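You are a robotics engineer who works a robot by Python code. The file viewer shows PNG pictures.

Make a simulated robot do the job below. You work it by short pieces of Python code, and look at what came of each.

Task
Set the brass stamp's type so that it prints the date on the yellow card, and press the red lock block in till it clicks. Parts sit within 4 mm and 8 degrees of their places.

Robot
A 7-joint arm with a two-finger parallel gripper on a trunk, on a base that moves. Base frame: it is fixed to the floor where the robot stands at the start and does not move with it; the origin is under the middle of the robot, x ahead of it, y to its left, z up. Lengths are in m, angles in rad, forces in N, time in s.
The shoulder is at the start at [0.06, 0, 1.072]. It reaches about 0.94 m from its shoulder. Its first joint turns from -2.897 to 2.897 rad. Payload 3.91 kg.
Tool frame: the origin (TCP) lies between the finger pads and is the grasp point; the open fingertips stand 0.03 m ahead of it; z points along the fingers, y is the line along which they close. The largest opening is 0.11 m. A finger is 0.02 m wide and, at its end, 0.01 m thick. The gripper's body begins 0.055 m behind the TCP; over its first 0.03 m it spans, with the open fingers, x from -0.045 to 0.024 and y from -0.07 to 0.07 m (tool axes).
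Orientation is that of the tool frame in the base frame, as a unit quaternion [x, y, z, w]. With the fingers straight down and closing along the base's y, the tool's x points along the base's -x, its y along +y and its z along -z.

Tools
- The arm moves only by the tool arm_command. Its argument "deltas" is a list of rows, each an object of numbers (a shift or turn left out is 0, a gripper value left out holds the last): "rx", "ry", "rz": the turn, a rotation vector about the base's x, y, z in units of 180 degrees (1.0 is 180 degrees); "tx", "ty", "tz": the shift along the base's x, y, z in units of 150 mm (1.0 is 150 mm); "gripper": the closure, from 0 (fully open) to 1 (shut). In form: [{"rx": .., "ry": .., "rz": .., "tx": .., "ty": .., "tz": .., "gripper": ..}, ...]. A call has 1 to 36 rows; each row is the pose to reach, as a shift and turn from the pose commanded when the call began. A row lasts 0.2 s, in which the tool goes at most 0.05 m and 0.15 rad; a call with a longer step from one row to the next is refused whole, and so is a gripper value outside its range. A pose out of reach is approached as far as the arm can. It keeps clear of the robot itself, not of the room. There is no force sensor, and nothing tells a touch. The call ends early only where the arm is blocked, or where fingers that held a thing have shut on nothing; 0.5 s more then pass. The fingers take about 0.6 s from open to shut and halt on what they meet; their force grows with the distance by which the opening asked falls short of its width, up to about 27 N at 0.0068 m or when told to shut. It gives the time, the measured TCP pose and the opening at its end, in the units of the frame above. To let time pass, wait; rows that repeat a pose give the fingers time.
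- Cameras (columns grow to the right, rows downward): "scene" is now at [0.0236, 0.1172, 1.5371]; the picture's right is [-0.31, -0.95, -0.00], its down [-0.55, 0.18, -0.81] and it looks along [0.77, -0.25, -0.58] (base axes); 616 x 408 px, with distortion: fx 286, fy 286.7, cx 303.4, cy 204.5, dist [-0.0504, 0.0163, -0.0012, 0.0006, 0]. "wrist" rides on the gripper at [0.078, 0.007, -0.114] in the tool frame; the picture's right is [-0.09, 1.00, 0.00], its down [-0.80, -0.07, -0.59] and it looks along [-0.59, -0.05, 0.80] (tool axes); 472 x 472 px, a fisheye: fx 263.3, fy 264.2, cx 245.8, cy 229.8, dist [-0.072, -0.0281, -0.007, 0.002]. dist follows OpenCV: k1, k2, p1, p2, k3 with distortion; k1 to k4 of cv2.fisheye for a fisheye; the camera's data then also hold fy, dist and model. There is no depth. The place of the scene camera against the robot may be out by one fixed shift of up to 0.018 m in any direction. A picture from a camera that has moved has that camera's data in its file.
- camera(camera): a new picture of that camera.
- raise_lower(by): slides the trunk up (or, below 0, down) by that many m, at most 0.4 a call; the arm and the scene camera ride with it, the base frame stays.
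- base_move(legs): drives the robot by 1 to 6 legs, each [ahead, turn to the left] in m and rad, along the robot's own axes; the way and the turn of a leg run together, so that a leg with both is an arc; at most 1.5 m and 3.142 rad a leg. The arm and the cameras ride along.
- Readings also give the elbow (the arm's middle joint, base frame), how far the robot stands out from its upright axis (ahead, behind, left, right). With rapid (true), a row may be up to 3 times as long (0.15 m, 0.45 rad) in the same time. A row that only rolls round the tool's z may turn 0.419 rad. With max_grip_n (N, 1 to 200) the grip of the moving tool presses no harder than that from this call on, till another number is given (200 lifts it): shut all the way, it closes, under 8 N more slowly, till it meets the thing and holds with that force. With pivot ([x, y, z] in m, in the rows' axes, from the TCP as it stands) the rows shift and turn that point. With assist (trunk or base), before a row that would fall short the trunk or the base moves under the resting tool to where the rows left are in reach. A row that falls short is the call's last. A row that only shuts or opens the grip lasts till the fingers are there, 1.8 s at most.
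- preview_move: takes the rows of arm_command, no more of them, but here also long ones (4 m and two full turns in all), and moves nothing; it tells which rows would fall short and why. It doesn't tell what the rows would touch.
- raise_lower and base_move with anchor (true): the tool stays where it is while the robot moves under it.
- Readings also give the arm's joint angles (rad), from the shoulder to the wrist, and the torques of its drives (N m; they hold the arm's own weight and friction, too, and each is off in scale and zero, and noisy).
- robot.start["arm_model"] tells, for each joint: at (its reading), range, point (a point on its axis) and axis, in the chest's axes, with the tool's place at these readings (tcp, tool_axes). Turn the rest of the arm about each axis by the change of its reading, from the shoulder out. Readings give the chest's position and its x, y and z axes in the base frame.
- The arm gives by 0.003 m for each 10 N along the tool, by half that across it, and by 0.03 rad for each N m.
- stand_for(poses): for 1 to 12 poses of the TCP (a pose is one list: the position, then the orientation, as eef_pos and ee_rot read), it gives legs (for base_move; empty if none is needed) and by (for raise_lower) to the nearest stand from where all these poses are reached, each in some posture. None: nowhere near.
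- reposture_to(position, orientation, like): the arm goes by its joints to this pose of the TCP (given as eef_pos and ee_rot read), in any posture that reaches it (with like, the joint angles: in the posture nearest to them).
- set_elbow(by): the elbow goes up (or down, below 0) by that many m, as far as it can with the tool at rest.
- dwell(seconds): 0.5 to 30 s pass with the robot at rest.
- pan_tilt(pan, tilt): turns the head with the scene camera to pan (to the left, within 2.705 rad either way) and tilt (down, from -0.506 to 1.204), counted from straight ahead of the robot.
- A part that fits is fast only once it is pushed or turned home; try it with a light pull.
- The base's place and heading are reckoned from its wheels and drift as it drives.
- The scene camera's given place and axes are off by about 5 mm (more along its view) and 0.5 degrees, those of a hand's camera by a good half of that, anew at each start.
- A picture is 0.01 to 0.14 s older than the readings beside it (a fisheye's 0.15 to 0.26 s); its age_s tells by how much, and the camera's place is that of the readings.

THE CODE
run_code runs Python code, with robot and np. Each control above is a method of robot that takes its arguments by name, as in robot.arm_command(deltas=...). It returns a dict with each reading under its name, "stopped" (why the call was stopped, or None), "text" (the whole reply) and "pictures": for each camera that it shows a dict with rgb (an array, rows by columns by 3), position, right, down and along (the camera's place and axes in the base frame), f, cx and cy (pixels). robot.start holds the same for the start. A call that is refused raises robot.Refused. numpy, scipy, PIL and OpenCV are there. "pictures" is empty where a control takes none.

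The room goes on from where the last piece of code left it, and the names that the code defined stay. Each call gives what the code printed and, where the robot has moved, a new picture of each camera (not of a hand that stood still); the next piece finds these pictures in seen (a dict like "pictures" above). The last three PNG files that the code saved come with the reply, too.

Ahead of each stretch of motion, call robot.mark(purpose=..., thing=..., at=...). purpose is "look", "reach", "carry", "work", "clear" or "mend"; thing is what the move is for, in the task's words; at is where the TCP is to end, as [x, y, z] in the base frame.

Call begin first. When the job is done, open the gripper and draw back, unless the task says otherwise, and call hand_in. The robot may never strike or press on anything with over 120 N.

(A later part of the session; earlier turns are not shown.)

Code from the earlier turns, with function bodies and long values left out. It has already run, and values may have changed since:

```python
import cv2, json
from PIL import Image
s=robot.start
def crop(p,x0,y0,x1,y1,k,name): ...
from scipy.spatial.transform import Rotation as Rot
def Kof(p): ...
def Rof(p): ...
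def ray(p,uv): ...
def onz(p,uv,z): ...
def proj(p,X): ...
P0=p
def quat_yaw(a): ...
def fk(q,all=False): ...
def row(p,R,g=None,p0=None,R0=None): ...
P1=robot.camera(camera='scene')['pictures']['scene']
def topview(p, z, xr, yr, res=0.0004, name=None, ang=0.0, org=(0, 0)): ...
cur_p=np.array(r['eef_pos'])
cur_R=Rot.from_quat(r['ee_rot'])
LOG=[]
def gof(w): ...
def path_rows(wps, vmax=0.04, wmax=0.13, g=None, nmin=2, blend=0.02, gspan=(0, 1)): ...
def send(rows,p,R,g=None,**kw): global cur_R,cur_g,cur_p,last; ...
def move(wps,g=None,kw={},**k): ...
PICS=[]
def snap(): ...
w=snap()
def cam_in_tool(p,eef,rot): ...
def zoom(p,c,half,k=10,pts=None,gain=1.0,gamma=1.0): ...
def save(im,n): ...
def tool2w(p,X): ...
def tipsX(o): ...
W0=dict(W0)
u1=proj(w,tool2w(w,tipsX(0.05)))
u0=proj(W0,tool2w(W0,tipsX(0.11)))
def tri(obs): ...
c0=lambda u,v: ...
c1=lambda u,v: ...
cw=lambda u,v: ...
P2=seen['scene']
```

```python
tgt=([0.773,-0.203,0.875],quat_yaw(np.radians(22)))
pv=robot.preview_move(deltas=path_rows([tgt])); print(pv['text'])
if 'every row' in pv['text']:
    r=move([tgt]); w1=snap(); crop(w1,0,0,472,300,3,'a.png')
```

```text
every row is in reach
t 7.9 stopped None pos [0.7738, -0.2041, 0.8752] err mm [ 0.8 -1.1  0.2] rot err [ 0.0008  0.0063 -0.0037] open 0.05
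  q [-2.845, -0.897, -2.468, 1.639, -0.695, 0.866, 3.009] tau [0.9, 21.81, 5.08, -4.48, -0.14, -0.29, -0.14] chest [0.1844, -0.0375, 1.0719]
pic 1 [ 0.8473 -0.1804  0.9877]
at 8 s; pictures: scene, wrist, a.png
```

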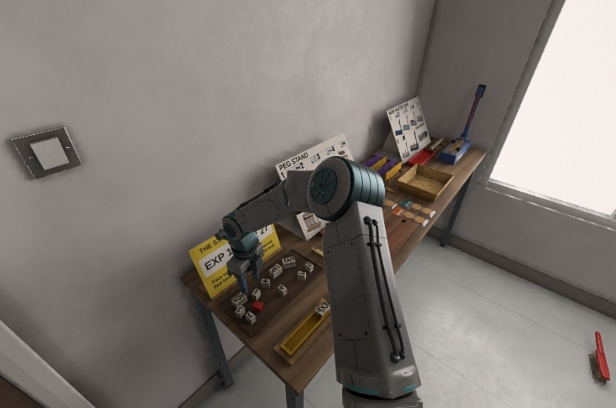

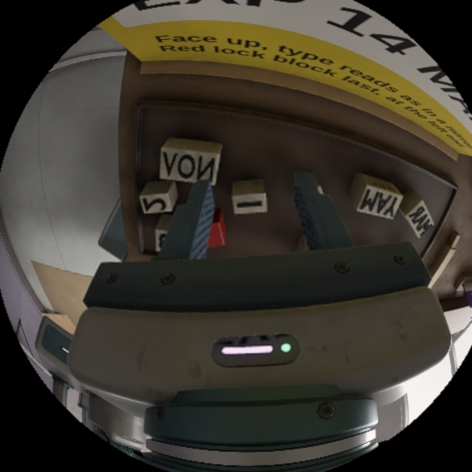

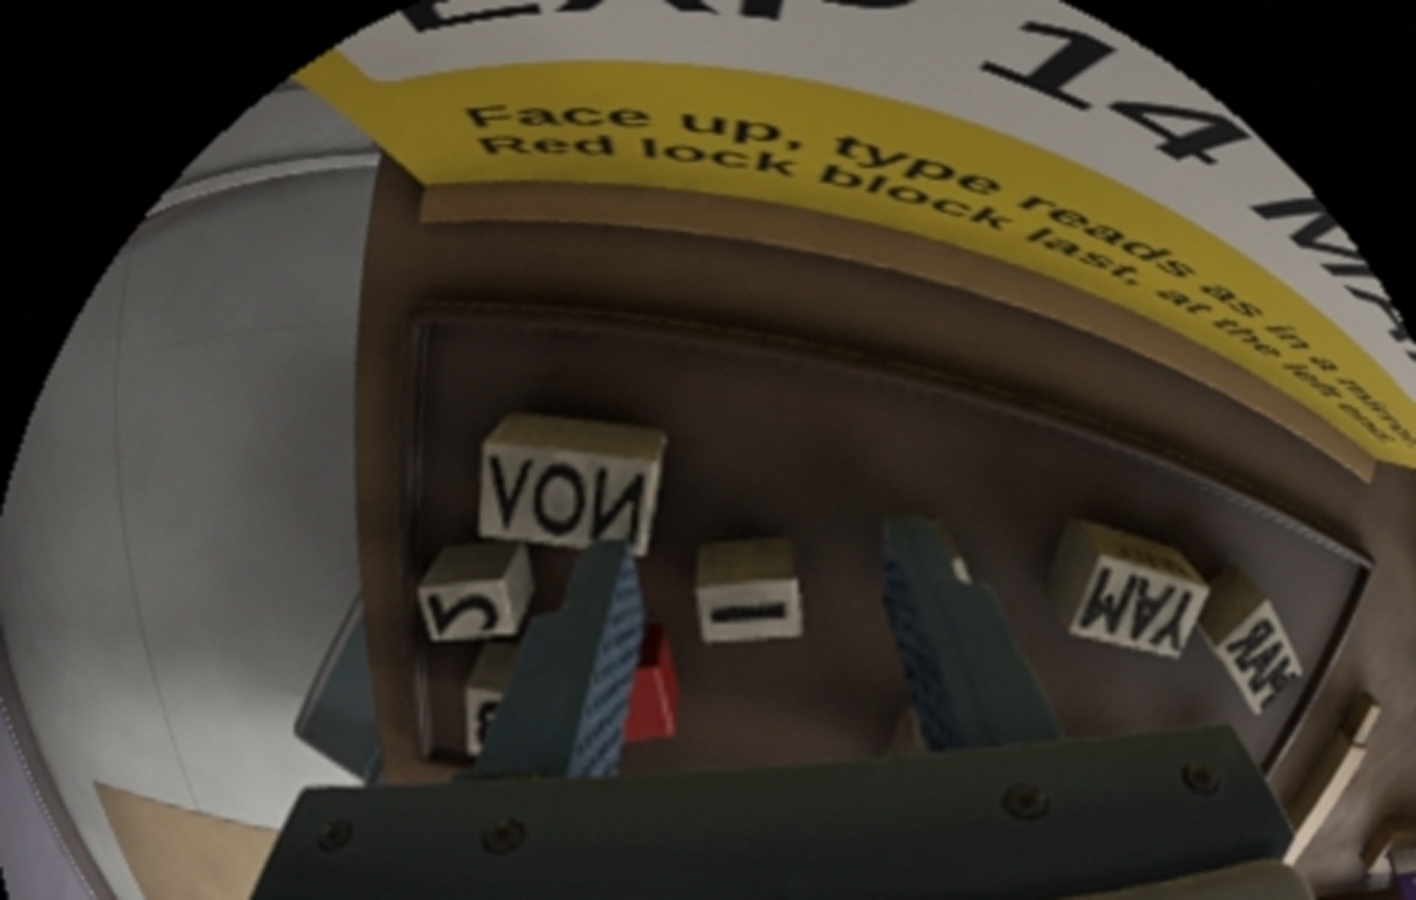

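```python
save(zoom(w1,(203,195),70,8,gamma=.75,gain=1.3),'a.png')
save(zoom(w,(390,100),60,9,gamma=.75,gain=1.3),'b.png')
save(np.hstack([zoom(w,(395,200),50,7,gamma=.75,gain=1.3),zoom(w1,(395,205),50,7,gamma=.75,gain=1.3)]),'c.png')
```

```text
at 8 s; pictures: a.png, b.png, c.png
```

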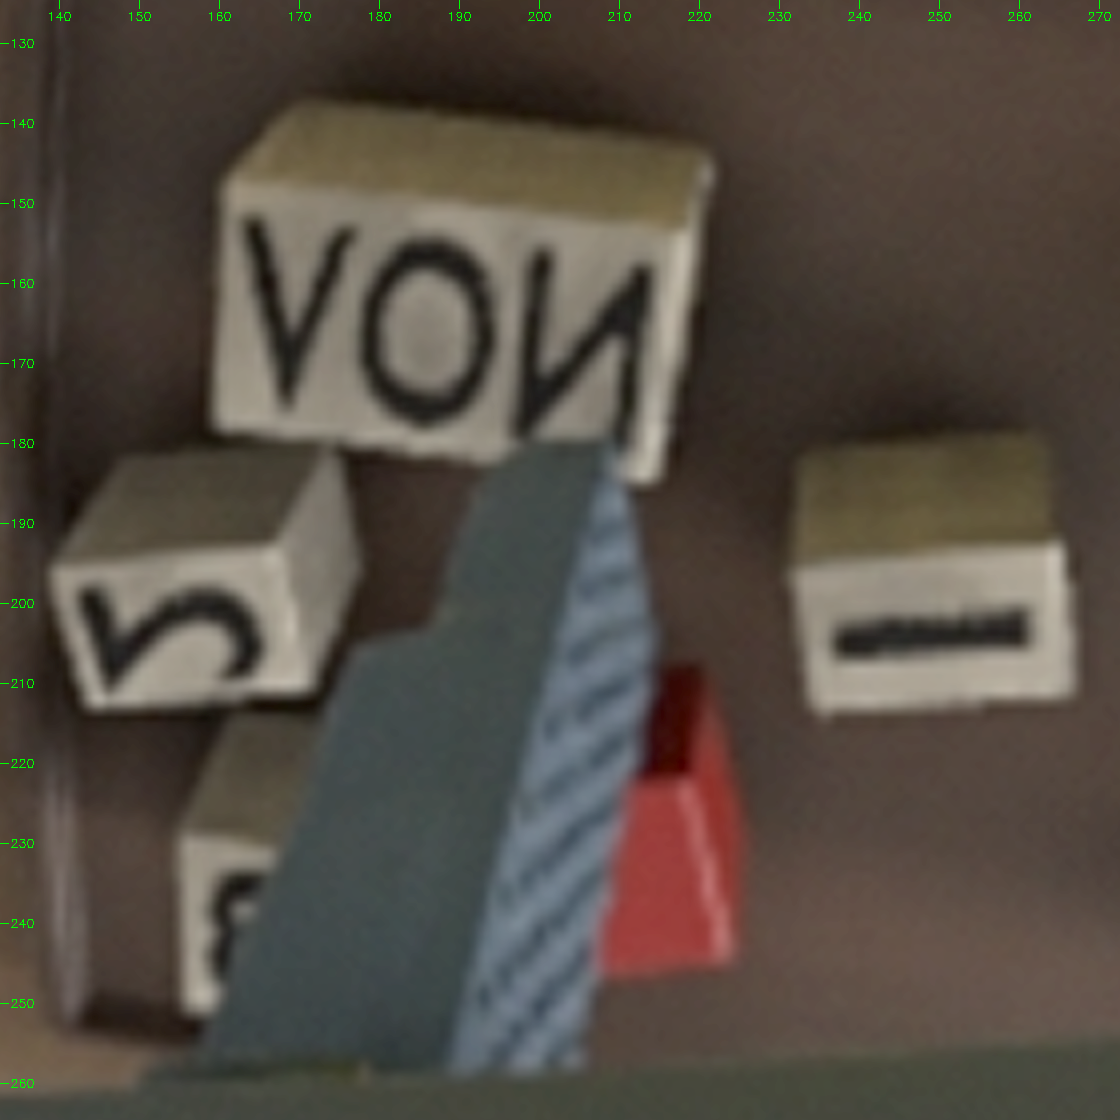

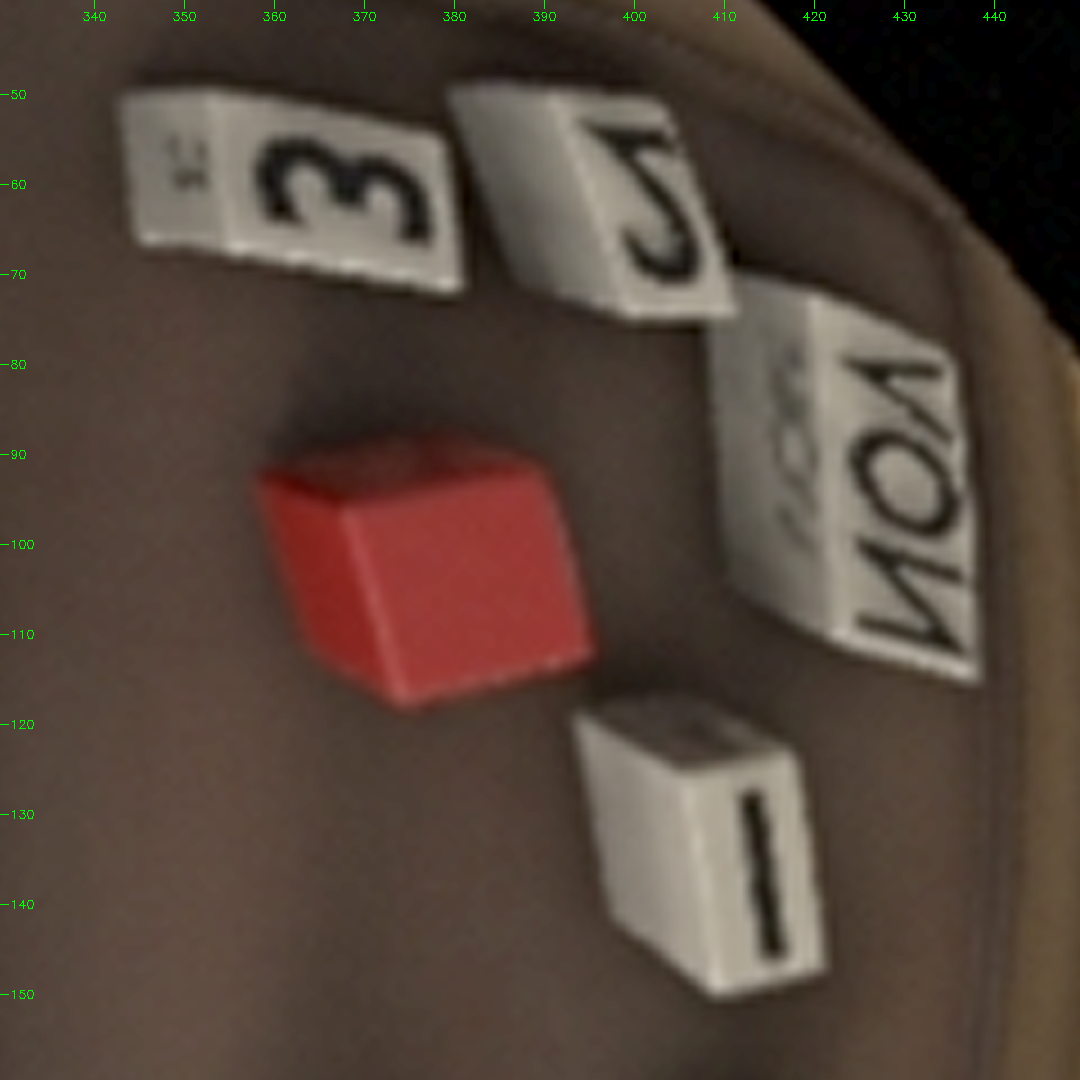

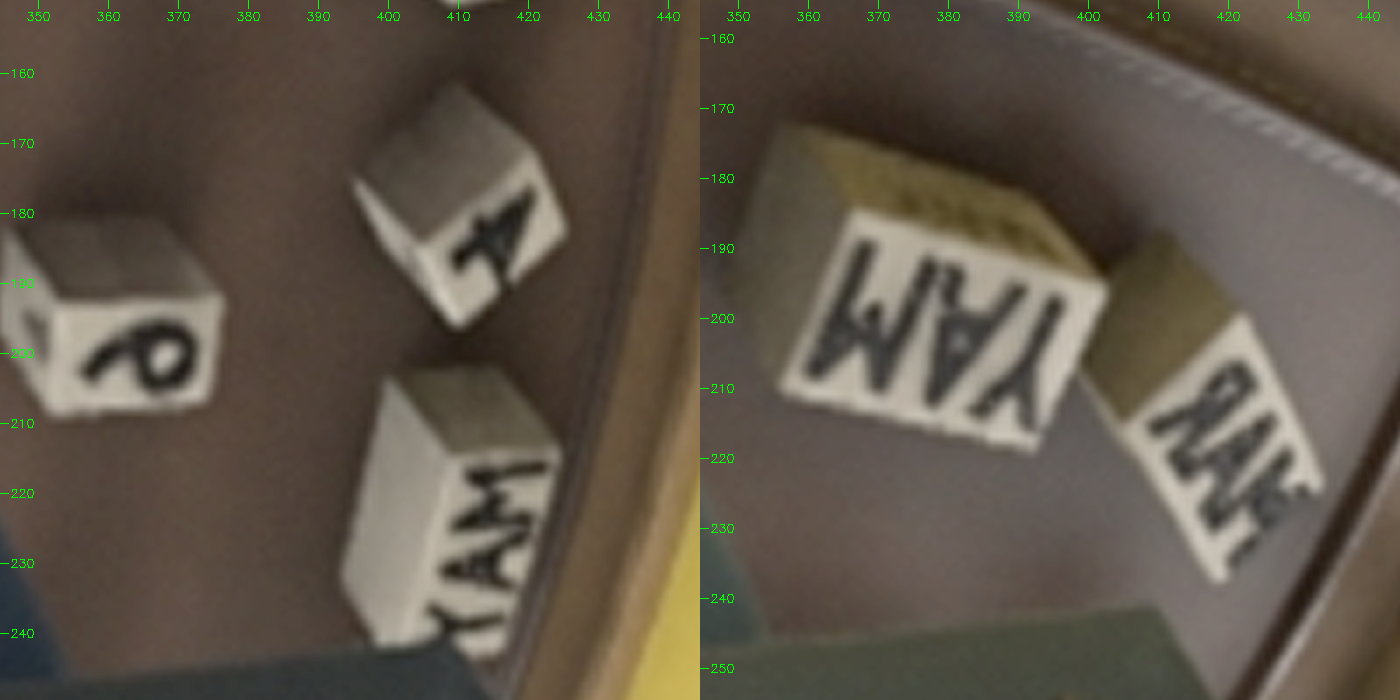

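```python
from scipy.optimize import least_squares
def Z(x0,y0,k,ox=0,oy=0): return lambda X,Y:np.array([x0+(X-ox-(k-1)/2)/k,y0+(Y-oy-(k-1)/2)/k])
OBS=[]  # (pic, box, (su,sl,top), uv)
def addobs(i,zf,d):
    for b,L in d.items():
        for su,sl,t,X,Y in L: OBS.append((i,b,(su,sl,t),zf(X,Y)))
addobs(0,Z(330,40,9),{'NOV':[(-1,1,1,810,290),(1,1,1,955,357),(1,-1,1,982,688),(-1,-1,1,830,648),(-1,-1,0,727,582)],
 '1':[(-1,-1,1,680,772),(-1,1,1,797,747),(1,1,1,828,972),(1,-1,1,708,1000),(-1,-1,0,573,710),(1,-1,0,610,915)],
 '2':[(-1,-1,1,545,88),(-1,1,1,662,100),(1,1,1,738,317),(1,-1,1,622,320),(-1,-1,0,445,88),(1,-1,0,525,283)],
 '3':[(-1,1,1,212,88),(1,1,1,442,132),(1,-1,1,465,297),(-1,-1,1,226,252),(-1,1,0,120,95),(-1,-1,0,137,245)],
 'red':[(-1,1,1,342,507),(1,1,1,545,465),(1,-1,1,596,657),(-1,-1,1,398,712),(-1,1,0,253,470),(-1,-1,0,312,650)]})
addobs(0,Z(345,150,7),{'9':[(-1,1,1,55,303),(1,1,1,224,295),(1,-1,1,210,405),(-1,-1,1,48,418)],
 '4':[(-1,1,1,418,245),(1,1,1,531,150),(1,-1,1,569,235),(-1,-1,1,460,329),(-1,1,0,352,175),(1,1,0,457,82)],
 'MAY':[(1,-1,1,449,450),(-1,-1,1,561,445),(1,-1,0,387,373),(1,1,0,340,575)]})
addobs(1,Z(133,125,8),{'NOV':[(1,1,1,223,180),(1,-1,1,688,228),(-1,-1,1,655,487),(-1,1,1,212,429),(1,1,0,293,98),(1,-1,0,715,150)],
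 '1':[(-1,1,1,790,568),(1,1,1,1063,539),(1,-1,1,1077,696),(-1,-1,1,812,716),(-1,1,0,798,452),(1,1,0,1044,430)],
 '2':[(-1,1,1,50,566),(1,1,1,279,543),(1,-1,1,312,693),(-1,-1,1,88,713),(-1,1,0,122,457),(1,-1,0,363,570)],
 'red':[(1,-1,1,688,775),(-1,-1,1,733,963),(1,-1,0,703,665)],'3':[(1,1,1,180,830),(-1,1,1,186,1012)]})
addobs(1,Z(345,155,7,700),{'MAY':[(-1,-1,1,852,208),(-1,1,1,1108,285),(1,1,1,1035,452),(1,-1,1,779,391),(-1,-1,0,785,120),(-1,1,0,1025,190)],
 'MAR':[(1,1,1,1243,313),(1,-1,1,1326,487),(-1,-1,1,1220,586),(-1,1,1,1121,427),(1,1,0,1165,228)]})
FOBS=[(0.05,1,-1,(209.3,179.1)),(0.05,-1,-1,(214.2,206.2)),(0.05,1,1,(294.3,172.3)),(0.05,-1,1,(293.9,199.9)),
      (0.11,1,-1,(163.9,185.1)),(0.11,-1,-1,(170.4,209.7)),(0.11,1,1,(340.6,170.7)),(0.11,-1,1,(338.1,196.7))]
cts=[cam_in_tool(p_,p_['eef'],p_['rot']) for p_ in (W0,w,w1)]
C0=np.mean([c[0] for c in cts],0); RC0=Rot.from_matrix([c[1] for c in cts]).mean(); print(C0,[c[0] for c in cts])
C0=np.array([0.0782,0.007,-0.1143])
PAR={'ct':np.zeros(3),'cr':np.zeros(3),'fing':np.array([0.01,0.03,0.0]),'z0':np.array([0.78]),'dim':np.array([0.024,0.016,0.042,0.025]),'rdim':np.array([0.024,0.02,0.02])}
for b,v in {'NOV':(0.795,-0.15,5),'1':(0.775,-0.203,-68),'2':(0.755,-0.127,-65),'3':(0.715,-0.142,5),'red':(0.735,-0.182,25),'9':(0.73,-0.285,5),'4':(0.795,-0.26,42),'MAY':(0.815,-0.32,187),'MAR':(0.82,-0.385,-25)}.items():
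    PAR['b'+b]=np.array([v[0],v[1],np.radians(v[2])])
def fish(c):
    r=np.hypot(c[:,0],c[:,1]); th=np.arctan2(r,c[:,2]); k=w['dist']; t2=th*th
    td=th*(1+t2*(k[0]+t2*(k[1]+t2*(k[2]+t2*k[3])))); f=td/np.maximum(r,1e-12)
    return np.stack([w['f']*f*c[:,0]+w['cx'],w['fy']*f*c[:,1]+w['cy']],1)
def tproj(P,Xt): return fish((np.atleast_2d(Xt)-C0-P['ct'])@(Rot.from_rotvec(P['cr'])*RC0).as_matrix())
def tool0(p):
    if 'T0' not in p:
        R=Rot.from_matrix(Rof(p))*RC0.inv(); p['T0']=(p['position']-R.apply(C0),R)
    return p['T0']
def toolpose(P,i):
    t,R=tool0(PICS[i]); e=P.get('e%d'%i,np.zeros(6)); return t+e[:3],Rot.from_rotvec(e[3:])*R
def wproj(P,i,X):
    t,R=toolpose(P,i); return tproj(P,(np.atleast_2d(X)-t)@R.as_matrix())
def bdim(P,b):
    b=b.rstrip('*')
    if b=='red': return P['rdim']
    d=P['dim']; return np.array([d[0],d[1] if len(b)==1 else d[2],d[3]])
def bpts(P,b,S):
    S=np.atleast_2d(np.array(S,float)); d=bdim(P,b); x,y,a=P['b'+b]; c,s_=np.cos(a),np.sin(a)
    u=S[:,0]*d[0]/2; l=S[:,1]*d[1]/2
    return np.stack([x+c*u-s_*l,y+s_*u+c*l,P['z0'][0]+S[:,2]*d[2]],1)
def resid(P):
    R=[]
    for i,b,sg,uv in OBS: R.append((wproj(P,i,bpts(P,b,sg))[0]-uv)/(0.5 if sg[2] else 0.8))
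    f=P['fing']
    for o,sx,sy,uv in FOBS: R.append((tproj(P,[sx*f[0],sy*(o/2+f[2]),f[1]])[0]-uv)/0.5)
    R+= [P['ct']/0.003,P['cr']/0.005,(f-[0.01,0.03,0])/[0.001,0.0007,0.0005]]
    for k in P:
        if k[0]=='e': R.append(P[k]/([0.0005]*3+[0.002]*3))
    return np.concatenate(R)
def solve(P,fn,keys=None,**kw):
    keys=list(P) if keys is None else keys; ix=np.cumsum([0]+[len(P[k]) for k in keys])
    def un(x):
        Q=dict(P); Q.update({k:x[ix[j]:ix[j+1]] for j,k in enumerate(keys)}); return Q
    o=least_squares(lambda x:fn(un(x)),np.concatenate([P[k] for k in keys]),x_scale=1e-3,loss='soft_l1',**kw)
    sd=np.sqrt(np.diag(np.linalg.pinv(o.jac.T@o.jac)))
    return un(o.x),{k:sd[ix[j]:ix[j+1]] for j,k in enumerate(keys)},o
PAR['e0']=np.zeros(6); PAR['e1']=np.zeros(6)
PAR,SD,o=solve(PAR,resid)
print('rms',np.sqrt(np.mean(o.fun**2)),np.abs(o.fun).max())
for k in PAR: print(k,PAR[k],SD[k])
for i in (0,1): print(tool0(PICS[i])[0],PICS[i]['eef'],(tool0(PICS[i])[1]*PICS[i]['cmd'][1].inv()).as_rotvec())
```

```text
[ 0.0778  0.0064 -0.1143] [array([ 0.078 ,  0.0081, -0.1149]), array([ 0.079 ,  0.0062, -0.1151]), array([ 0.0764,  0.0049, -0.1129])]
rms 0.5890117775012612 1.6536691070650704
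ct [-0.0027 -0.0035  0.0011] [0.0008 0.0006 0.0012]
cr [ 0.0045 -0.0024  0.0079] [0.0031 0.0037 0.0031]
fing [0.0095 0.0299 0.0005] [0.0002 0.0007 0.0003]
z0 [0.8035] [0.0013]
dim [0.0241 0.0165 0.04   0.0221] [0.0002 0.0002 0.0003 0.0004]
rdim [0.0235 0.0194 0.0205] [0.0004 0.0004 0.0005]
bNOV [ 0.7669 -0.1582  0.1124] [0.0006 0.0006 0.0081]
b1 [ 0.75   -0.2069 -1.1816] [0.0006 0.0005 0.0127]
b2 [ 0.7307 -0.1386 -1.2184] [0.0006 0.0007 0.0134]
b3 [ 0.6957 -0.1501  0.1115] [0.0006 0.0006 0.0159]
bred [ 0.7123 -0.1855  0.4218] [0.0006 0.0006 0.0134]
b9 [ 0.7098 -0.2751  0.1289] [0.0006 0.0006 0.0207]
b4 [ 0.7657 -0.2531  0.7862] [0.0007 0.0006 0.0236]
bMAY [ 0.7834 -0.3062  3.2552] [0.0007 0.0007 0.0098]
bMAR [ 0.7837 -0.3623 -0.4154] [0.0008 0.0011 0.0161]
e0 [-0.     -0.0002 -0.0002 -0.0003  0.0014 -0.0008] [0.0005 0.0005 0.0005 0.002  0.0025 0.002 ]
e1 [ 0.      0.0002  0.0002 -0.0004 -0.0001  0.0003] [0.0005 0.0005 0.0005 0.002  0.002  0.0019]
[ 0.6095 -0.2441  0.8992] [ 0.6101 -0.2448  0.8984] [-0.0062  0.0007 -0.0037]
[ 0.7713 -0.2029  0.8739] [ 0.7738 -0.2041  0.8752] [ 0.0011  0.0072 -0.0022]
at 8 s; pictures: none, as the robot has not moved
```

```python
for k in range(2):
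    rr=robot.camera(camera='wrist'); print(rr['text'],rr['taken']); print({k:v for k,v in rr['pictures']['wrist'].items() if k in('position','right','down','along')})
print({k:v for k,v in w1.items() if k in('position','right','down','along')})
for cp,cR,r_ in LOG:
    pp,RR=fk(r_['joint angles']); Ac=np.array(r_['chest axes']).T
    print(cp,np.array(r_['chest position'])+Ac@pp,r_['eef_pos'],(Rot.from_matrix(Ac@RR)*cR.inv()).as_rotvec(),r_['robot x, y, heading'],r_['chest axes'])
def calpic(i,P=None):
    P=PAR if P is None else P; t,R=toolpose(P,i); p=dict(PICS[i]); M=(R*Rot.from_rotvec(P['cr'])*RC0).as_matrix()
    p['position']=t+R.apply(C0+P['ct']); p['right'],p['down'],p['along']=M.T; return p
save(np.hstack([zoom(w,(190,90),55,6,gamma=.8,gain=1.3),zoom(w,(215,205),55,6,gamma=.8,gain=1.3)]),'a.png')
topview(calpic(0),0.82,(0.50,0.63),(-0.35,-0.13),0.0002,'b.png');
```

```text
taken 
{'position': array([ 0.8473, -0.1804,  0.9877]), 'right': array([ 0.2902, -0.9569, -0.0033]), 'down': array([-0.7653, -0.2342,  0.5997]), 'along': array([-0.5746, -0.1715, -0.8002])}
taken 
{'position': array([ 0.8473, -0.1804,  0.9877]), 'right': array([ 0.2902, -0.9569, -0.0033]), 'down': array([-0.7653, -0.2342,  0.5997]), 'along': array([-0.5746, -0.1715, -0.8002])}
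{'position': array([ 0.8473, -0.1804,  0.9877]), 'right': array([ 0.2902, -0.9569, -0.0033]), 'down': array([-0.7653, -0.2342,  0.5997]), 'along': array([-0.5746, -0.1715, -0.8002])}
[ 0.61  -0.245  0.9  ] [ 0.6102 -0.244   0.8988] [0.6101, -0.2448, 0.8984] [-0.0058  0.0014 -0.0017] [0.1813, -0.0361, -0.414] [[0.9154, -0.4025, 0.0], [0.4025, 0.9154, 0.0], [0.0, 0.0, 1.0]]
[ 0.773 -0.203  0.875] [ 0.774  -0.202   0.8748] [0.7738, -0.2041, 0.8752] [ 0.0009  0.0058 -0.0017] [0.1813, -0.0361, -0.414] [[0.9154, -0.4025, -0.0001], [0.4025, 0.9154, 0.0], [0.0002, 0.0, 1.0]]
at 8 s; pictures: a.png, b.png
```

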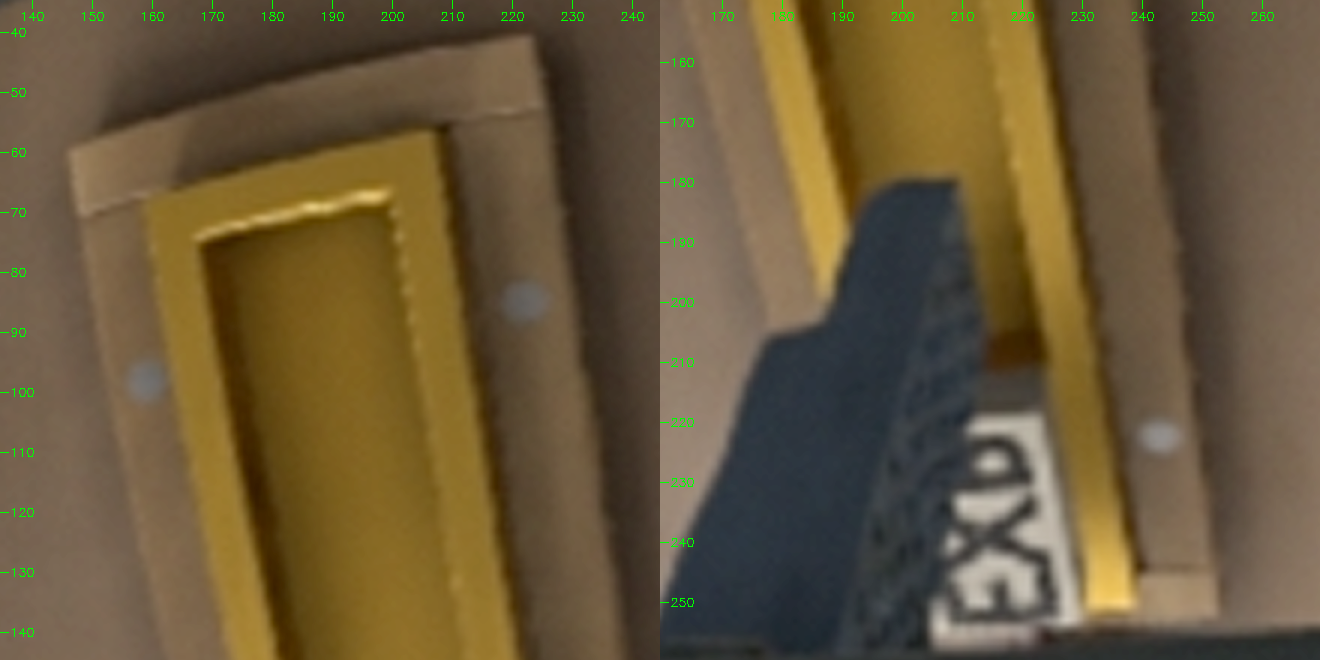

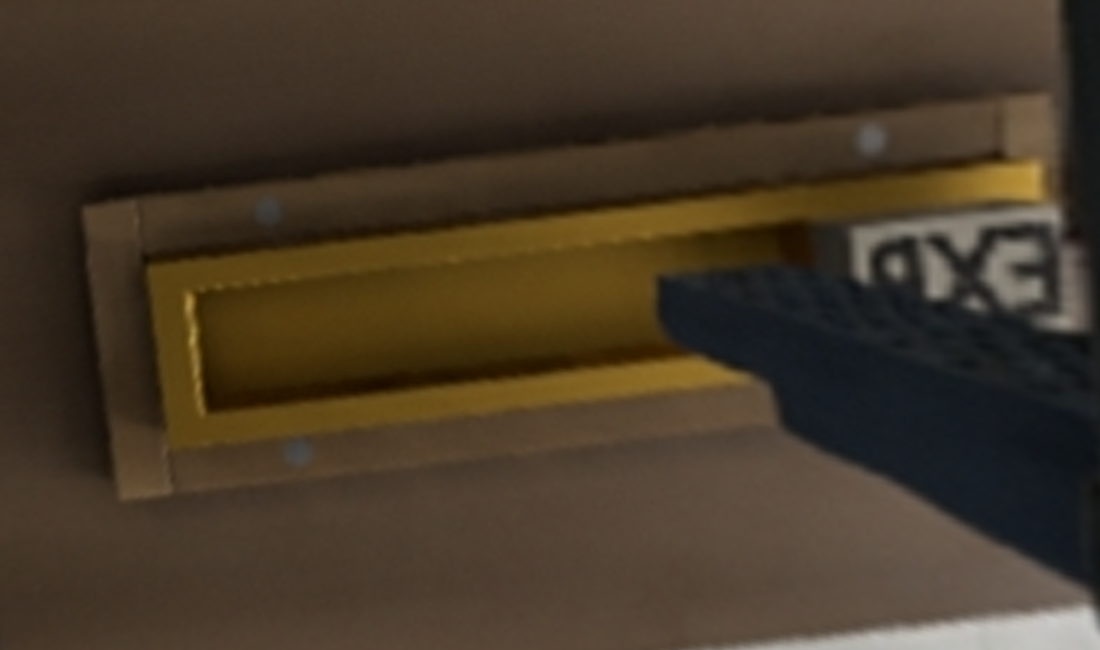

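```python
b=PAR['b1']
robot.mark(purpose="reach",thing='type "1"',at=[float(b[0]),float(b[1]),0.847])
tgt=([b[0],b[1],0.862],quat_yaw(b[2]+np.pi/2))
pv=robot.preview_move(deltas=path_rows([tgt])+[row([b[0],b[1],0.846],tgt[1])]); print(pv['text'])
if 'every row' in pv['text']:
    r=move([tgt],g=gof(0.037)); w2=snap(); crop(w2,0,0,472,300,3,'a.png')
```

```text
every row is in reach
t 8.9 stopped None pos [0.75, -0.2063, 0.86] err mm [ 0.0412  0.6308 -2.    ] rot err [0.0035 0.0027 0.0012] open 0.037
  q [-2.827, -0.871, -2.503, 1.73, -0.695, 0.785, 3.004] tau [1.43, 21.53, 5.3, -4.97, 0.02, -0.06, -0.25] chest [0.1834, -0.0366, 1.0705]
pic 2 [ 0.8233 -0.1833  0.9744]
at 9 s; pictures: scene, wrist, a.png
```

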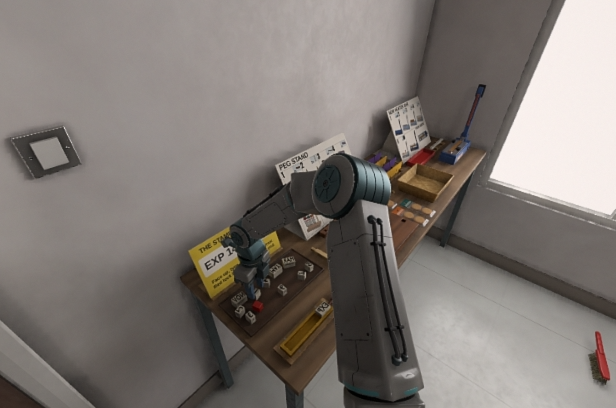

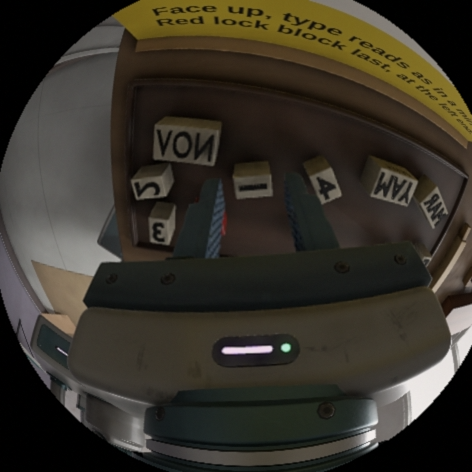

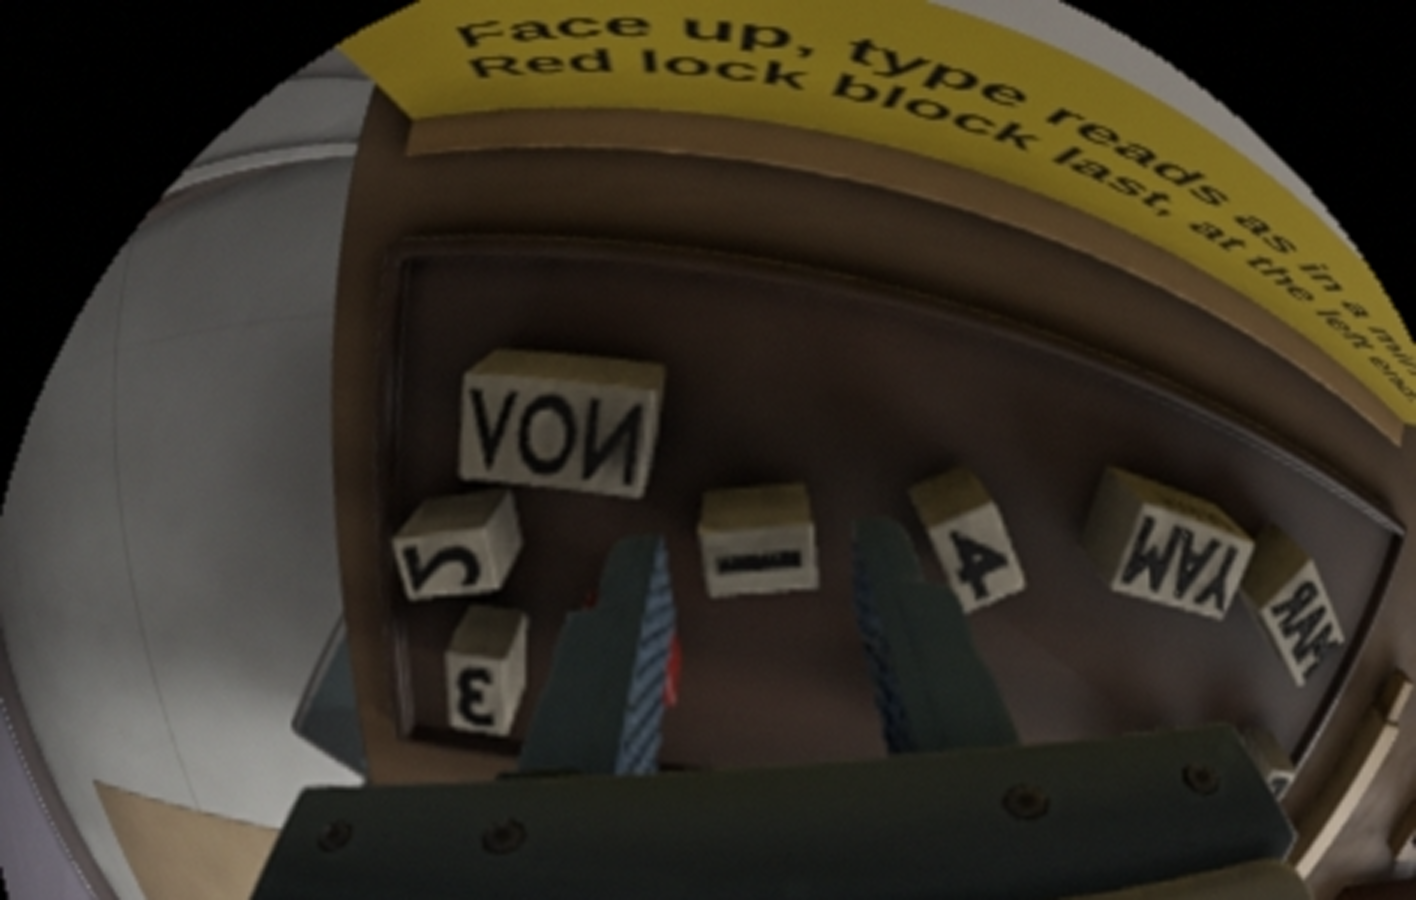

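```python
from scipy.ndimage import map_coordinates, gaussian_filter
def setT0(i,r_):
    p=PICS[i]; p.pop('T0',None); t1,R1=tool0(p)
    ch=np.mean([l[2]['chest position'] for l in LOG],0); Ac=np.array(r_['chest axes']).T
    if abs(ch[2]-r_['chest position'][2])>0.004: ch=np.array(r_['chest position'])
    pp,RR=fk(r_['joint angles']); t3=ch+Ac@pp
    p['T0']=((t1+p['eef']+t3+p['cmd'][0])/4,Rot.concatenate([R1,Rot.from_quat(p['rot']),Rot.from_matrix(Ac@RR)]).mean()); p['r']=r_
    PAR.setdefault('e%d'%i,np.zeros(6))
for i in range(3): setT0(i,LOG[i][2])
def fill(m,uv): cv2.fillConvexPoly(m,cv2.convexHull(np.round(uv*16).astype(np.int32)),1,shift=4)
def handmask(i):
    p=PICS[i]; o=p['open']; m=np.zeros((472,472),np.uint8)
    for sg in(-1,1):
        for (t,z0,z1) in((0.0105,0.0,0.03),(0.017,-0.055,0.005)):
            fill(m,tproj(PAR,np.array([[x,sg*y,z] for x in(-.01,.01) for y in(o/2,o/2+t) for z in(z0,z1)])))
    if p.get('held'):
        d=bdim(PAR,p['held']); fill(m,tproj(PAR,np.array([[x*(d[1]/2+.001),y*d[0]/2,z] for x in(-1,1) for y in(-1,1) for z in(0.019,0.045)])))
    fill(m,np.array([(98,260),(412,240),(471,350),(471,471),(0,471),(40,350)]))
    return cv2.dilate(m,np.ones((7,7),np.uint8))
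CORN=np.array([(a,b_,c) for a in(-1,1) for b_ in(-1,1) for c in(0,1)])
def edge_search(im,uv,n,rad,pol):
    ts=np.arange(-rad,rad+.01,0.25); t_=np.array([-n[1],n[0]]); prof=0
    for sft in(-1,0,1):
        q=uv+sft*t_+ts[:,None]*n
        a=np.stack([map_coordinates(im[...,c],[q[:,1]+.6*n[1],q[:,0]+.6*n[0]],order=1)-map_coordinates(im[...,c],[q[:,1]-.6*n[1],q[:,0]-.6*n[0]],order=1) for c in range(3)],1)
        prof=prof+a/3
    g=prof@pol if pol is not None else np.linalg.norm(prof,axis=1)/1.7
    j=np.argmax(g)
    if j<2 or j>len(ts)-3 or g[j]<4: return None
    lo=j
    while lo>0 and g[lo-1]>g[j]*.6: lo-=1
    hi=j
    while hi<len(g)-1 and g[hi+1]>g[j]*.6: hi+=1
    wt=g[lo:hi+1]-g[j]*.6
    return uv+n*(ts[lo:hi+1]@wt/wt.sum())
EDG={}  # (pic,box)->(S,uv,n,sig)
def measure(i,boxes,rad=2.5,bottom=True):
    p=PICS[i]; im=gaussian_filter(p['rgb'].astype(float),(0.5,0.5,0)); hm=handmask(i); cam=calpic(i)['position']; p['boxes']=boxes
    sil={}
    for b in boxes:
        m=np.zeros((472,472),np.uint8); uv=wproj(PAR,i,bpts(PAR,b,CORN)); fill(m,uv); sil[b]=cv2.dilate(m,np.ones((5,5),np.uint8))
    for b in boxes:
        m=hm.copy()
        for b2 in boxes:
            if b2!=b: m|=sil[b2]
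        out=[]; ctr=bpts(PAR,b,(0,0,1))[0]
        pol=np.array([-1,0.5,0.5]) if b.startswith('red') else -np.ones(3)/3
        for ax,sg in((0,1),(0,-1),(1,1),(1,-1)):
            f=np.array([0,0,1.]); f[ax]=sg; fc=bpts(PAR,b,f)[0]; vis=(fc-ctr)@(cam-fc)>0
            f0=f.copy(); f0[2]=0
            for top in((1,0) if vis and bottom and not b.endswith('*') else (1,)):
                e=np.zeros(3); e[1-ax]=1; f[2]=top
                ends=wproj(PAR,i,bpts(PAR,b,[f-e,f+e])); Lp=np.linalg.norm(ends[1]-ends[0]); d=(ends[1]-ends[0])/Lp; n=np.array([-d[1],d[0]])
                if n@(ends.mean(0)-wproj(PAR,i,ctr)[0])<0: n=-n
                if vis and abs(n@(wproj(PAR,i,bpts(PAR,b,f0))[0]-wproj(PAR,i,fc)[0]))<4: continue
                for t in np.linspace(-.7,.7,max(2,int(Lp/5))):
                    S=f+t*e; uv=wproj(PAR,i,bpts(PAR,b,S))[0]
                    if not(6<uv[0]<465 and 6<uv[1]<465) or np.hypot(*(uv-[245.8,229.8]))>240 or m[int(round(uv[1])),int(round(uv[0]))]: continue
                    q=edge_search(im,uv,n,rad,(-np.ones(3)/3) if (top and vis) else pol)
                    if q is not None: out.append((S,q,n,0.4 if (top and not vis) else 0.7))
        EDG.pop((i,b),None)
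        if out: EDG[(i,b)]=tuple(np.array(x) for x in zip(*out))
def resid2(P,pics=None):
    R=[]; cache={}
    Rc=(Rot.from_rotvec(P['cr'])*RC0).as_matrix()
    for (i,b),(S,uv,n,sg) in EDG.items():
        if pics is not None and i not in pics: continue
        if i not in cache: t,Rr=toolpose(P,i); cache[i]=(t,Rr.as_matrix())
        t,M=cache[i]; u=fish(((mpts(P,b,S)-t)@M-C0-P['ct'])@Rc)
        R.append(((u-uv)*n).sum(1)/sg)
    f=P['fing']
    X=np.array([[sx*f[0],sy*(o/2+f[2]),f[1]] for o,sx,sy,uv in FOBS]); R.append(((tproj(P,X)-[x[3] for x in FOBS])/0.4).ravel())
    R+= [P['ct']/0.003,P['cr']/0.005,(f-[0.01,0.03,0])/[0.001,0.0005,0.0005]]
    for k in P:
        if k[0]=='e': R.append(P[k]/([0.0005]*3+[0.0015]*3))
    for k,(m_,s_) in PRI.items(): R.append((P[k]-m_)/s_)
    return np.concatenate(R)
PRI={}
mpts=bpts
def overlay(i,boxes=None,k=4,box=(100,80,440,270),extra=None,gain=1.4):
    p=PICS[i]; x0,y0,x1,y1=box
    z=cv2.resize(p['rgb'][y0:y1,x0:x1],None,fx=k,fy=k,interpolation=cv2.INTER_CUBIC); z=(255*np.clip(z*gain/255,0,1)**.8).astype(np.uint8).copy()
    tp=lambda uv:np.round(((uv-[x0,y0])*k+(k-1)/2)*16).astype(np.int32)
    for b in (p.get('boxes',[]) if boxes is None else boxes):
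        for t in(0,1): cv2.polylines(z,[tp(wproj(PAR,i,bpts(PAR,b,[(-1,-1,t),(-1,1,t),(1,1,t),(1,-1,t)])))],True,(0,255,0) if t else (0,120,255),1,cv2.LINE_AA,4)
    for L in (extra or []): cv2.polylines(z,[tp(L)],False,(255,0,255),1,cv2.LINE_AA,4)
    for (j,b),E in EDG.items():
        if j==i:
            for q in E[1]: cv2.circle(z,tuple(int(v) for v in tp(q)),24,(255,0,0),-1,cv2.LINE_AA,4)
    return z
TR=['NOV','1','2','3','red','9','4','MAY','MAR']
measure(2,TR,4); PAR,_,o=solve(PAR,lambda P:resid2(P,[2]),['e2']); print(PAR['e2'])
PAR,SD,o=solve(PAR,resid,[k for k in PAR if k!='e2'])
measure(2,TR,4); PAR,_,o=solve(PAR,lambda P:resid2(P,[2]),['e2']); print(PAR['e2'])
for it in range(2):
    for i in range(3): measure(i,TR)
    PAR,SD,o=solve(PAR,resid2); print('rms',np.sqrt(np.mean(o.fun**2)),len(o.fun))
for k in PAR: print(k,PAR[k],SD[k])
def intool(i,b):
    t,R=toolpose(PAR,i); c=R.inv().apply(bpts(PAR,b,[(0,0,1),(1,0,1)])-t); d=c[1]-c[0]
    print(b,'top centre in tool mm',c[0]*1000,'angle deg',np.degrees(np.arctan2(d[0],d[1])))
intool(2,'1'); save(overlay(2),'a.png')
```

```text
[ 0.0021 -0.0004  0.0017  0.0003  0.0006 -0.0123]
[ 0.0036 -0.0004  0.0022 -0.0012  0.0007 -0.0123]
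rms 0.6453808546786968 493
rms 0.6823927003158567 496
ct [-0.002  -0.0039  0.0011] [0.0006 0.0005 0.001 ]
cr [ 0.0023 -0.0059  0.007 ] [0.0025 0.0029 0.0026]
fing [0.0096 0.03   0.0006] [0.0001 0.0005 0.0003]
z0 [0.8032] [0.0013]
dim [0.0241 0.0162 0.0403 0.0221] [0.0002 0.0001 0.0003 0.0002]
rdim [0.0238 0.0195 0.0201] [0.0004 0.0003 0.0004]
bNOV [ 0.7671 -0.1579  0.1173] [0.0008 0.0005 0.0068]
b1 [ 0.7505 -0.207  -1.1725] [0.0007 0.0005 0.0109]
b2 [ 0.7307 -0.1385 -1.2161] [0.0007 0.0006 0.0138]
b3 [ 0.6956 -0.1502  0.1173] [0.0006 0.0006 0.0138]
bred [ 0.7126 -0.186   0.42  ] [0.0006 0.0005 0.0172]
b9 [ 0.7103 -0.2753  0.1127] [0.0006 0.0007 0.0247]
b4 [ 0.7661 -0.2531  0.7944] [0.0008 0.0006 0.016 ]
bMAY [ 0.7849 -0.3068  3.2621] [0.0009 0.0008 0.0082]
bMAR [ 0.7858 -0.3628 -0.4121] [0.001  0.0012 0.0154]
e0 [-0.0001 -0.0001 -0.0005  0.0003  0.0017 -0.0002] [0.0005 0.0004 0.0006 0.0015 0.0025 0.0015]
e1 [-0.0006  0.0005 -0.0001 -0.0002  0.      0.0088] [0.001  0.0004 0.0005 0.0014 0.0014 0.0032]
e2 [ 0.0028 -0.0002  0.0018 -0.001   0.0003 -0.0048] [0.0009 0.0004 0.0005 0.0016 0.0015 0.003 ]
1 top centre in tool mm [-1.6741  0.0662 37.0541] angle deg 0.7596838797039285
at 9 s; pictures: a.png
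```

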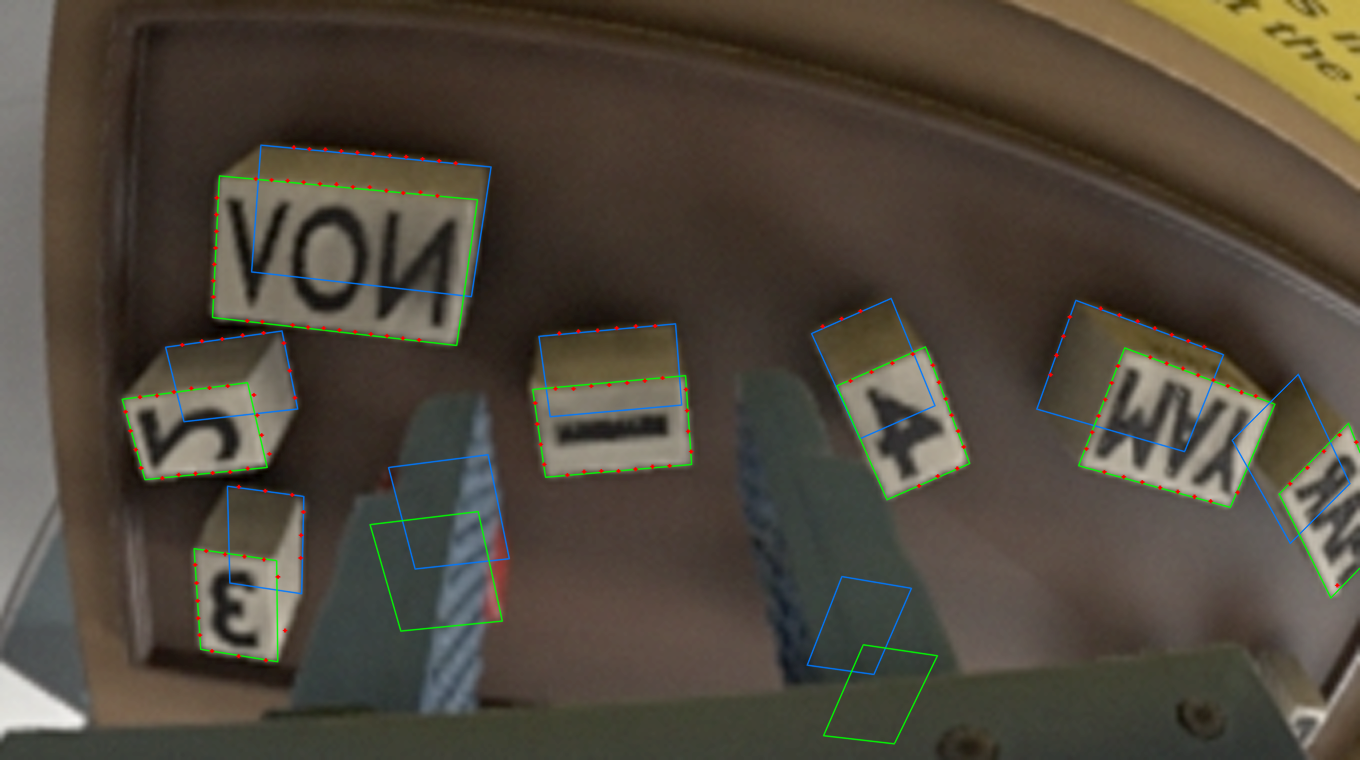

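```python
n_=robot.camera(camera='wrist')['pictures']['wrist']
def shift(a,b,box=(140,110,230,170)):
    x0,y0,x1,y1=box; g=lambda p:cv2.cvtColor(p['rgb'],cv2.COLOR_RGB2GRAY)[y0:y1,x0:x1].astype(np.float32)
    return cv2.phaseCorrelate(g(a),g(b))
print(shift(w2,n_),shift(w2,seen['wrist']),w2['age_s'],n_['age_s'],seen['wrist']['age_s'],w2['position'],n_['position'],seen['wrist']['position'])
```

```text
((-0.06650273802437567, 0.028695671346252283), 0.9592955705854628) ((-0.07487000501480168, 0.0764927832569704), 0.9731809927799083) 0.26 0.26 0.26 [ 0.8233 -0.1833  0.9744] [ 0.8233 -0.1833  0.9744] [ 0.8233 -0.1833  0.9744]
at 9 s; pictures: none, as the robot has not moved
```

```python
r=robot.dwell(seconds=0.5); print(r['text'])
n_=robot.camera(camera='wrist')['pictures']['wrist']
print(shift(w2,n_),n_['position'])
```

```text
t: 9.4
eef_pos: [0.7501, -0.206, 0.8605]
ee_rot: [0.981, 0.193, -0.001, -0.002]
opening: 0.037
joint angles: [-2.827, -0.871, -2.503, 1.728, -0.695, 0.787, 3.004]
joint torques: [0.85, 20.18, 5.04, -5.24, 0.01, -0.19, -0.15]
elbow: [0.4854, -0.2505, 1.2925]
trunk travel left (down, up): [-0.517, 0.093]
robot x, y, heading: [0.1813, -0.0361, -0.414]
stands out: [0.671, 0.255, 0.258, 0.258]
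chest position: [0.1834, -0.0363, 1.0705]
chest axes: [[0.9154, -0.4025, -0.0001], [0.4025, 0.9154, -0.0001], [0.0001, 0.0001, 1.0]]
head pan, tilt: [-0.314, 0.621]
((-0.6737009024711398, -2.871369431027233), 0.8924331484900581) [ 0.8235 -0.183   0.9748]
at 9 s; pictures: scene, wrist
```

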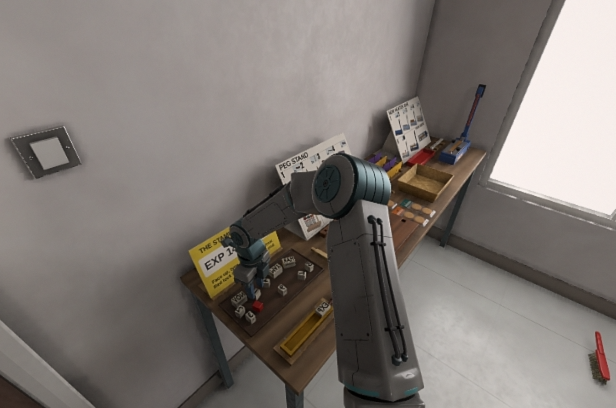

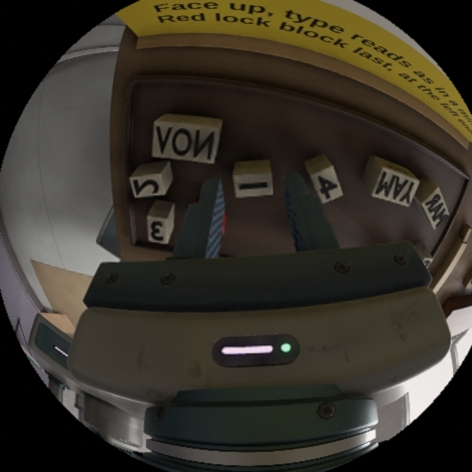

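```python
last=r; LOG.append((cur_p.copy(),cur_R,r)); snap(); setT0(3,r)
ESIG={0:4,1:4,2:4}
def resid2(P,pics=None):
    R=[]; cache={}
    Rc=(Rot.from_rotvec(P['cr'])*RC0).as_matrix()
    for (i,b),(S,uv,n,sg) in EDG.items():
        if pics is not None and i not in pics: continue
        if i not in cache: t,Rr=toolpose(P,i); cache[i]=(t,Rr.as_matrix())
        t,M=cache[i]; u=fish(((mpts(P,b,S)-t)@M-C0-P['ct'])@Rc)
        R.append(((u-uv)*n).sum(1)/sg)
    f=P['fing']
    X=np.array([[sx*f[0],sy*(o/2+f[2]),f[1]] for o,sx,sy,uv in FOBS]); R.append(((tproj(P,X)-[x[3] for x in FOBS])/0.4).ravel())
    R+= [P['ct']/0.003,P['cr']/0.005,(f-[0.01,0.03,0])/[0.001,0.0005,0.0005]]
    for k in P:
        if k[0]=='e': R.append(P[k]/([0.0006]*3+[0.0015]*3)/ESIG.get(int(k[1:]),1))
    for k,(m_,s_) in PRI.items(): R.append((P[k]-m_)/s_)
    return np.concatenate(R)
PRI['dim']=(np.array([0.024,0.016,0.040,0.022]),0.0004)
def locate(i,boxes):
    global PAR
    for rad in(4,2.5):
        measure(i,boxes,rad); PAR,_,o=solve(PAR,lambda P:resid2(P,[i]),['e%d'%i])
    print('e%d'%i,PAR['e%d'%i])
def refit(show=()):
    global PAR,SD
    PAR,SD,o=solve(PAR,resid2); print('rms',round(np.sqrt(np.mean(o.fun**2)),3),len(o.fun))
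    for k in (PAR if show=='all' else show): print(k,PAR[k],SD[k])
locate(3,TR); refit('all'); intool(3,'1'); print(toolpose(PAR,3)[0],cur_p)
```

```text
pic 3 [ 0.8235 -0.183   0.9748]
e3 [ 0.0007 -0.0009 -0.0002  0.0009 -0.      0.0035]
rms 0.488 691
ct [-0.002  -0.0045  0.0011] [0.0007 0.0005 0.0011]
cr [-0.0006 -0.0063  0.0051] [0.0026 0.0034 0.003 ]
fing [0.0096 0.03   0.0006] [0.0001 0.0005 0.0003]
z0 [0.8043] [0.0016]
dim [0.024  0.016  0.0401 0.022 ] [0.0002 0.0001 0.0003 0.0002]
rdim [0.0237 0.0193 0.0201] [0.0004 0.0003 0.0004]
bNOV [ 0.7668 -0.1575  0.1157] [0.0008 0.0007 0.0054]
b1 [ 0.7501 -0.2061 -1.1737] [0.0008 0.0007 0.0088]
b2 [ 0.7308 -0.1382 -1.2161] [0.0009 0.0007 0.0105]
b3 [ 0.6957 -0.1496  0.1166] [0.0011 0.0007 0.0117]
bred [ 0.7125 -0.1852  0.4193] [0.001  0.0007 0.0173]
b9 [ 0.7101 -0.2741  0.1121] [0.001  0.0009 0.0251]
b4 [ 0.7655 -0.2521  0.7917] [0.0008 0.0008 0.0123]
bMAY [ 0.7839 -0.3057  3.2598] [0.0008 0.0011 0.0067]
bMAR [ 0.785  -0.362  -0.4095] [0.0009 0.0014 0.0117]
e0 [ 0.0007  0.0006 -0.0001  0.0016  0.0082 -0.0041] [0.0016 0.0009 0.0011 0.0042 0.0059 0.003 ]
e1 [-0.0016  0.0014 -0.0003 -0.0042  0.0004  0.0073] [0.0007 0.0006 0.0006 0.0031 0.0042 0.002 ]
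e2 [ 0.0021  0.0006  0.0019 -0.0036  0.003  -0.0082] [0.0006 0.0006 0.0006 0.0027 0.0036 0.0018]
e3 [-0.0001 -0.0002 -0.0001 -0.      0.0001  0.0002] [0.0006 0.0006 0.0006 0.0014 0.0014 0.0015]
1 top centre in tool mm [ 0.68    0.2387 34.5524] angle deg 0.46263392141421933
[ 0.7495 -0.2063  0.8608] [ 0.75   -0.2069  0.862 ]
at 9 s; pictures: none, as the robot has not moved
```

```python
def grasp(p,R,wd=0.016):
    rows=path_rows([(p,R)],vmax=0.012); rows+=[row(p,R,gof(wd))]
    return send(rows,p,R,gof(wd))
r=grasp([0.7504,-0.2068,0.8485],cur_R)
p=snap(); setT0(4,r); ESIG[4]=1.5
locate(4,[b for b in TR if b!='1']); intool(4,'1')
save(overlay(4,TR),'a.png')
```

```text
t 10.8 stopped None pos [0.7493, -0.2075, 0.8486] err mm [-1.1 -0.7  0.1] rot err [ 0.0032  0.0047 -0.0007] open 0.0232
  q [-2.836, -0.892, -2.517, 1.726, -0.71, 0.768, 3.014] tau [0.39, 21.0, 4.84, -4.43, 0.01, -0.2, -0.18] chest [0.1833, -0.0363, 1.0705]
pic 4 [ 0.8248 -0.1827  0.9609]
e4 [-0.0006 -0.      0.0004  0.0003  0.0001  0.0005]
1 top centre in tool mm [ 1.0764  0.1754 22.1933] angle deg 0.4561731328612367
at 11 s; pictures: scene, wrist, a.png
```

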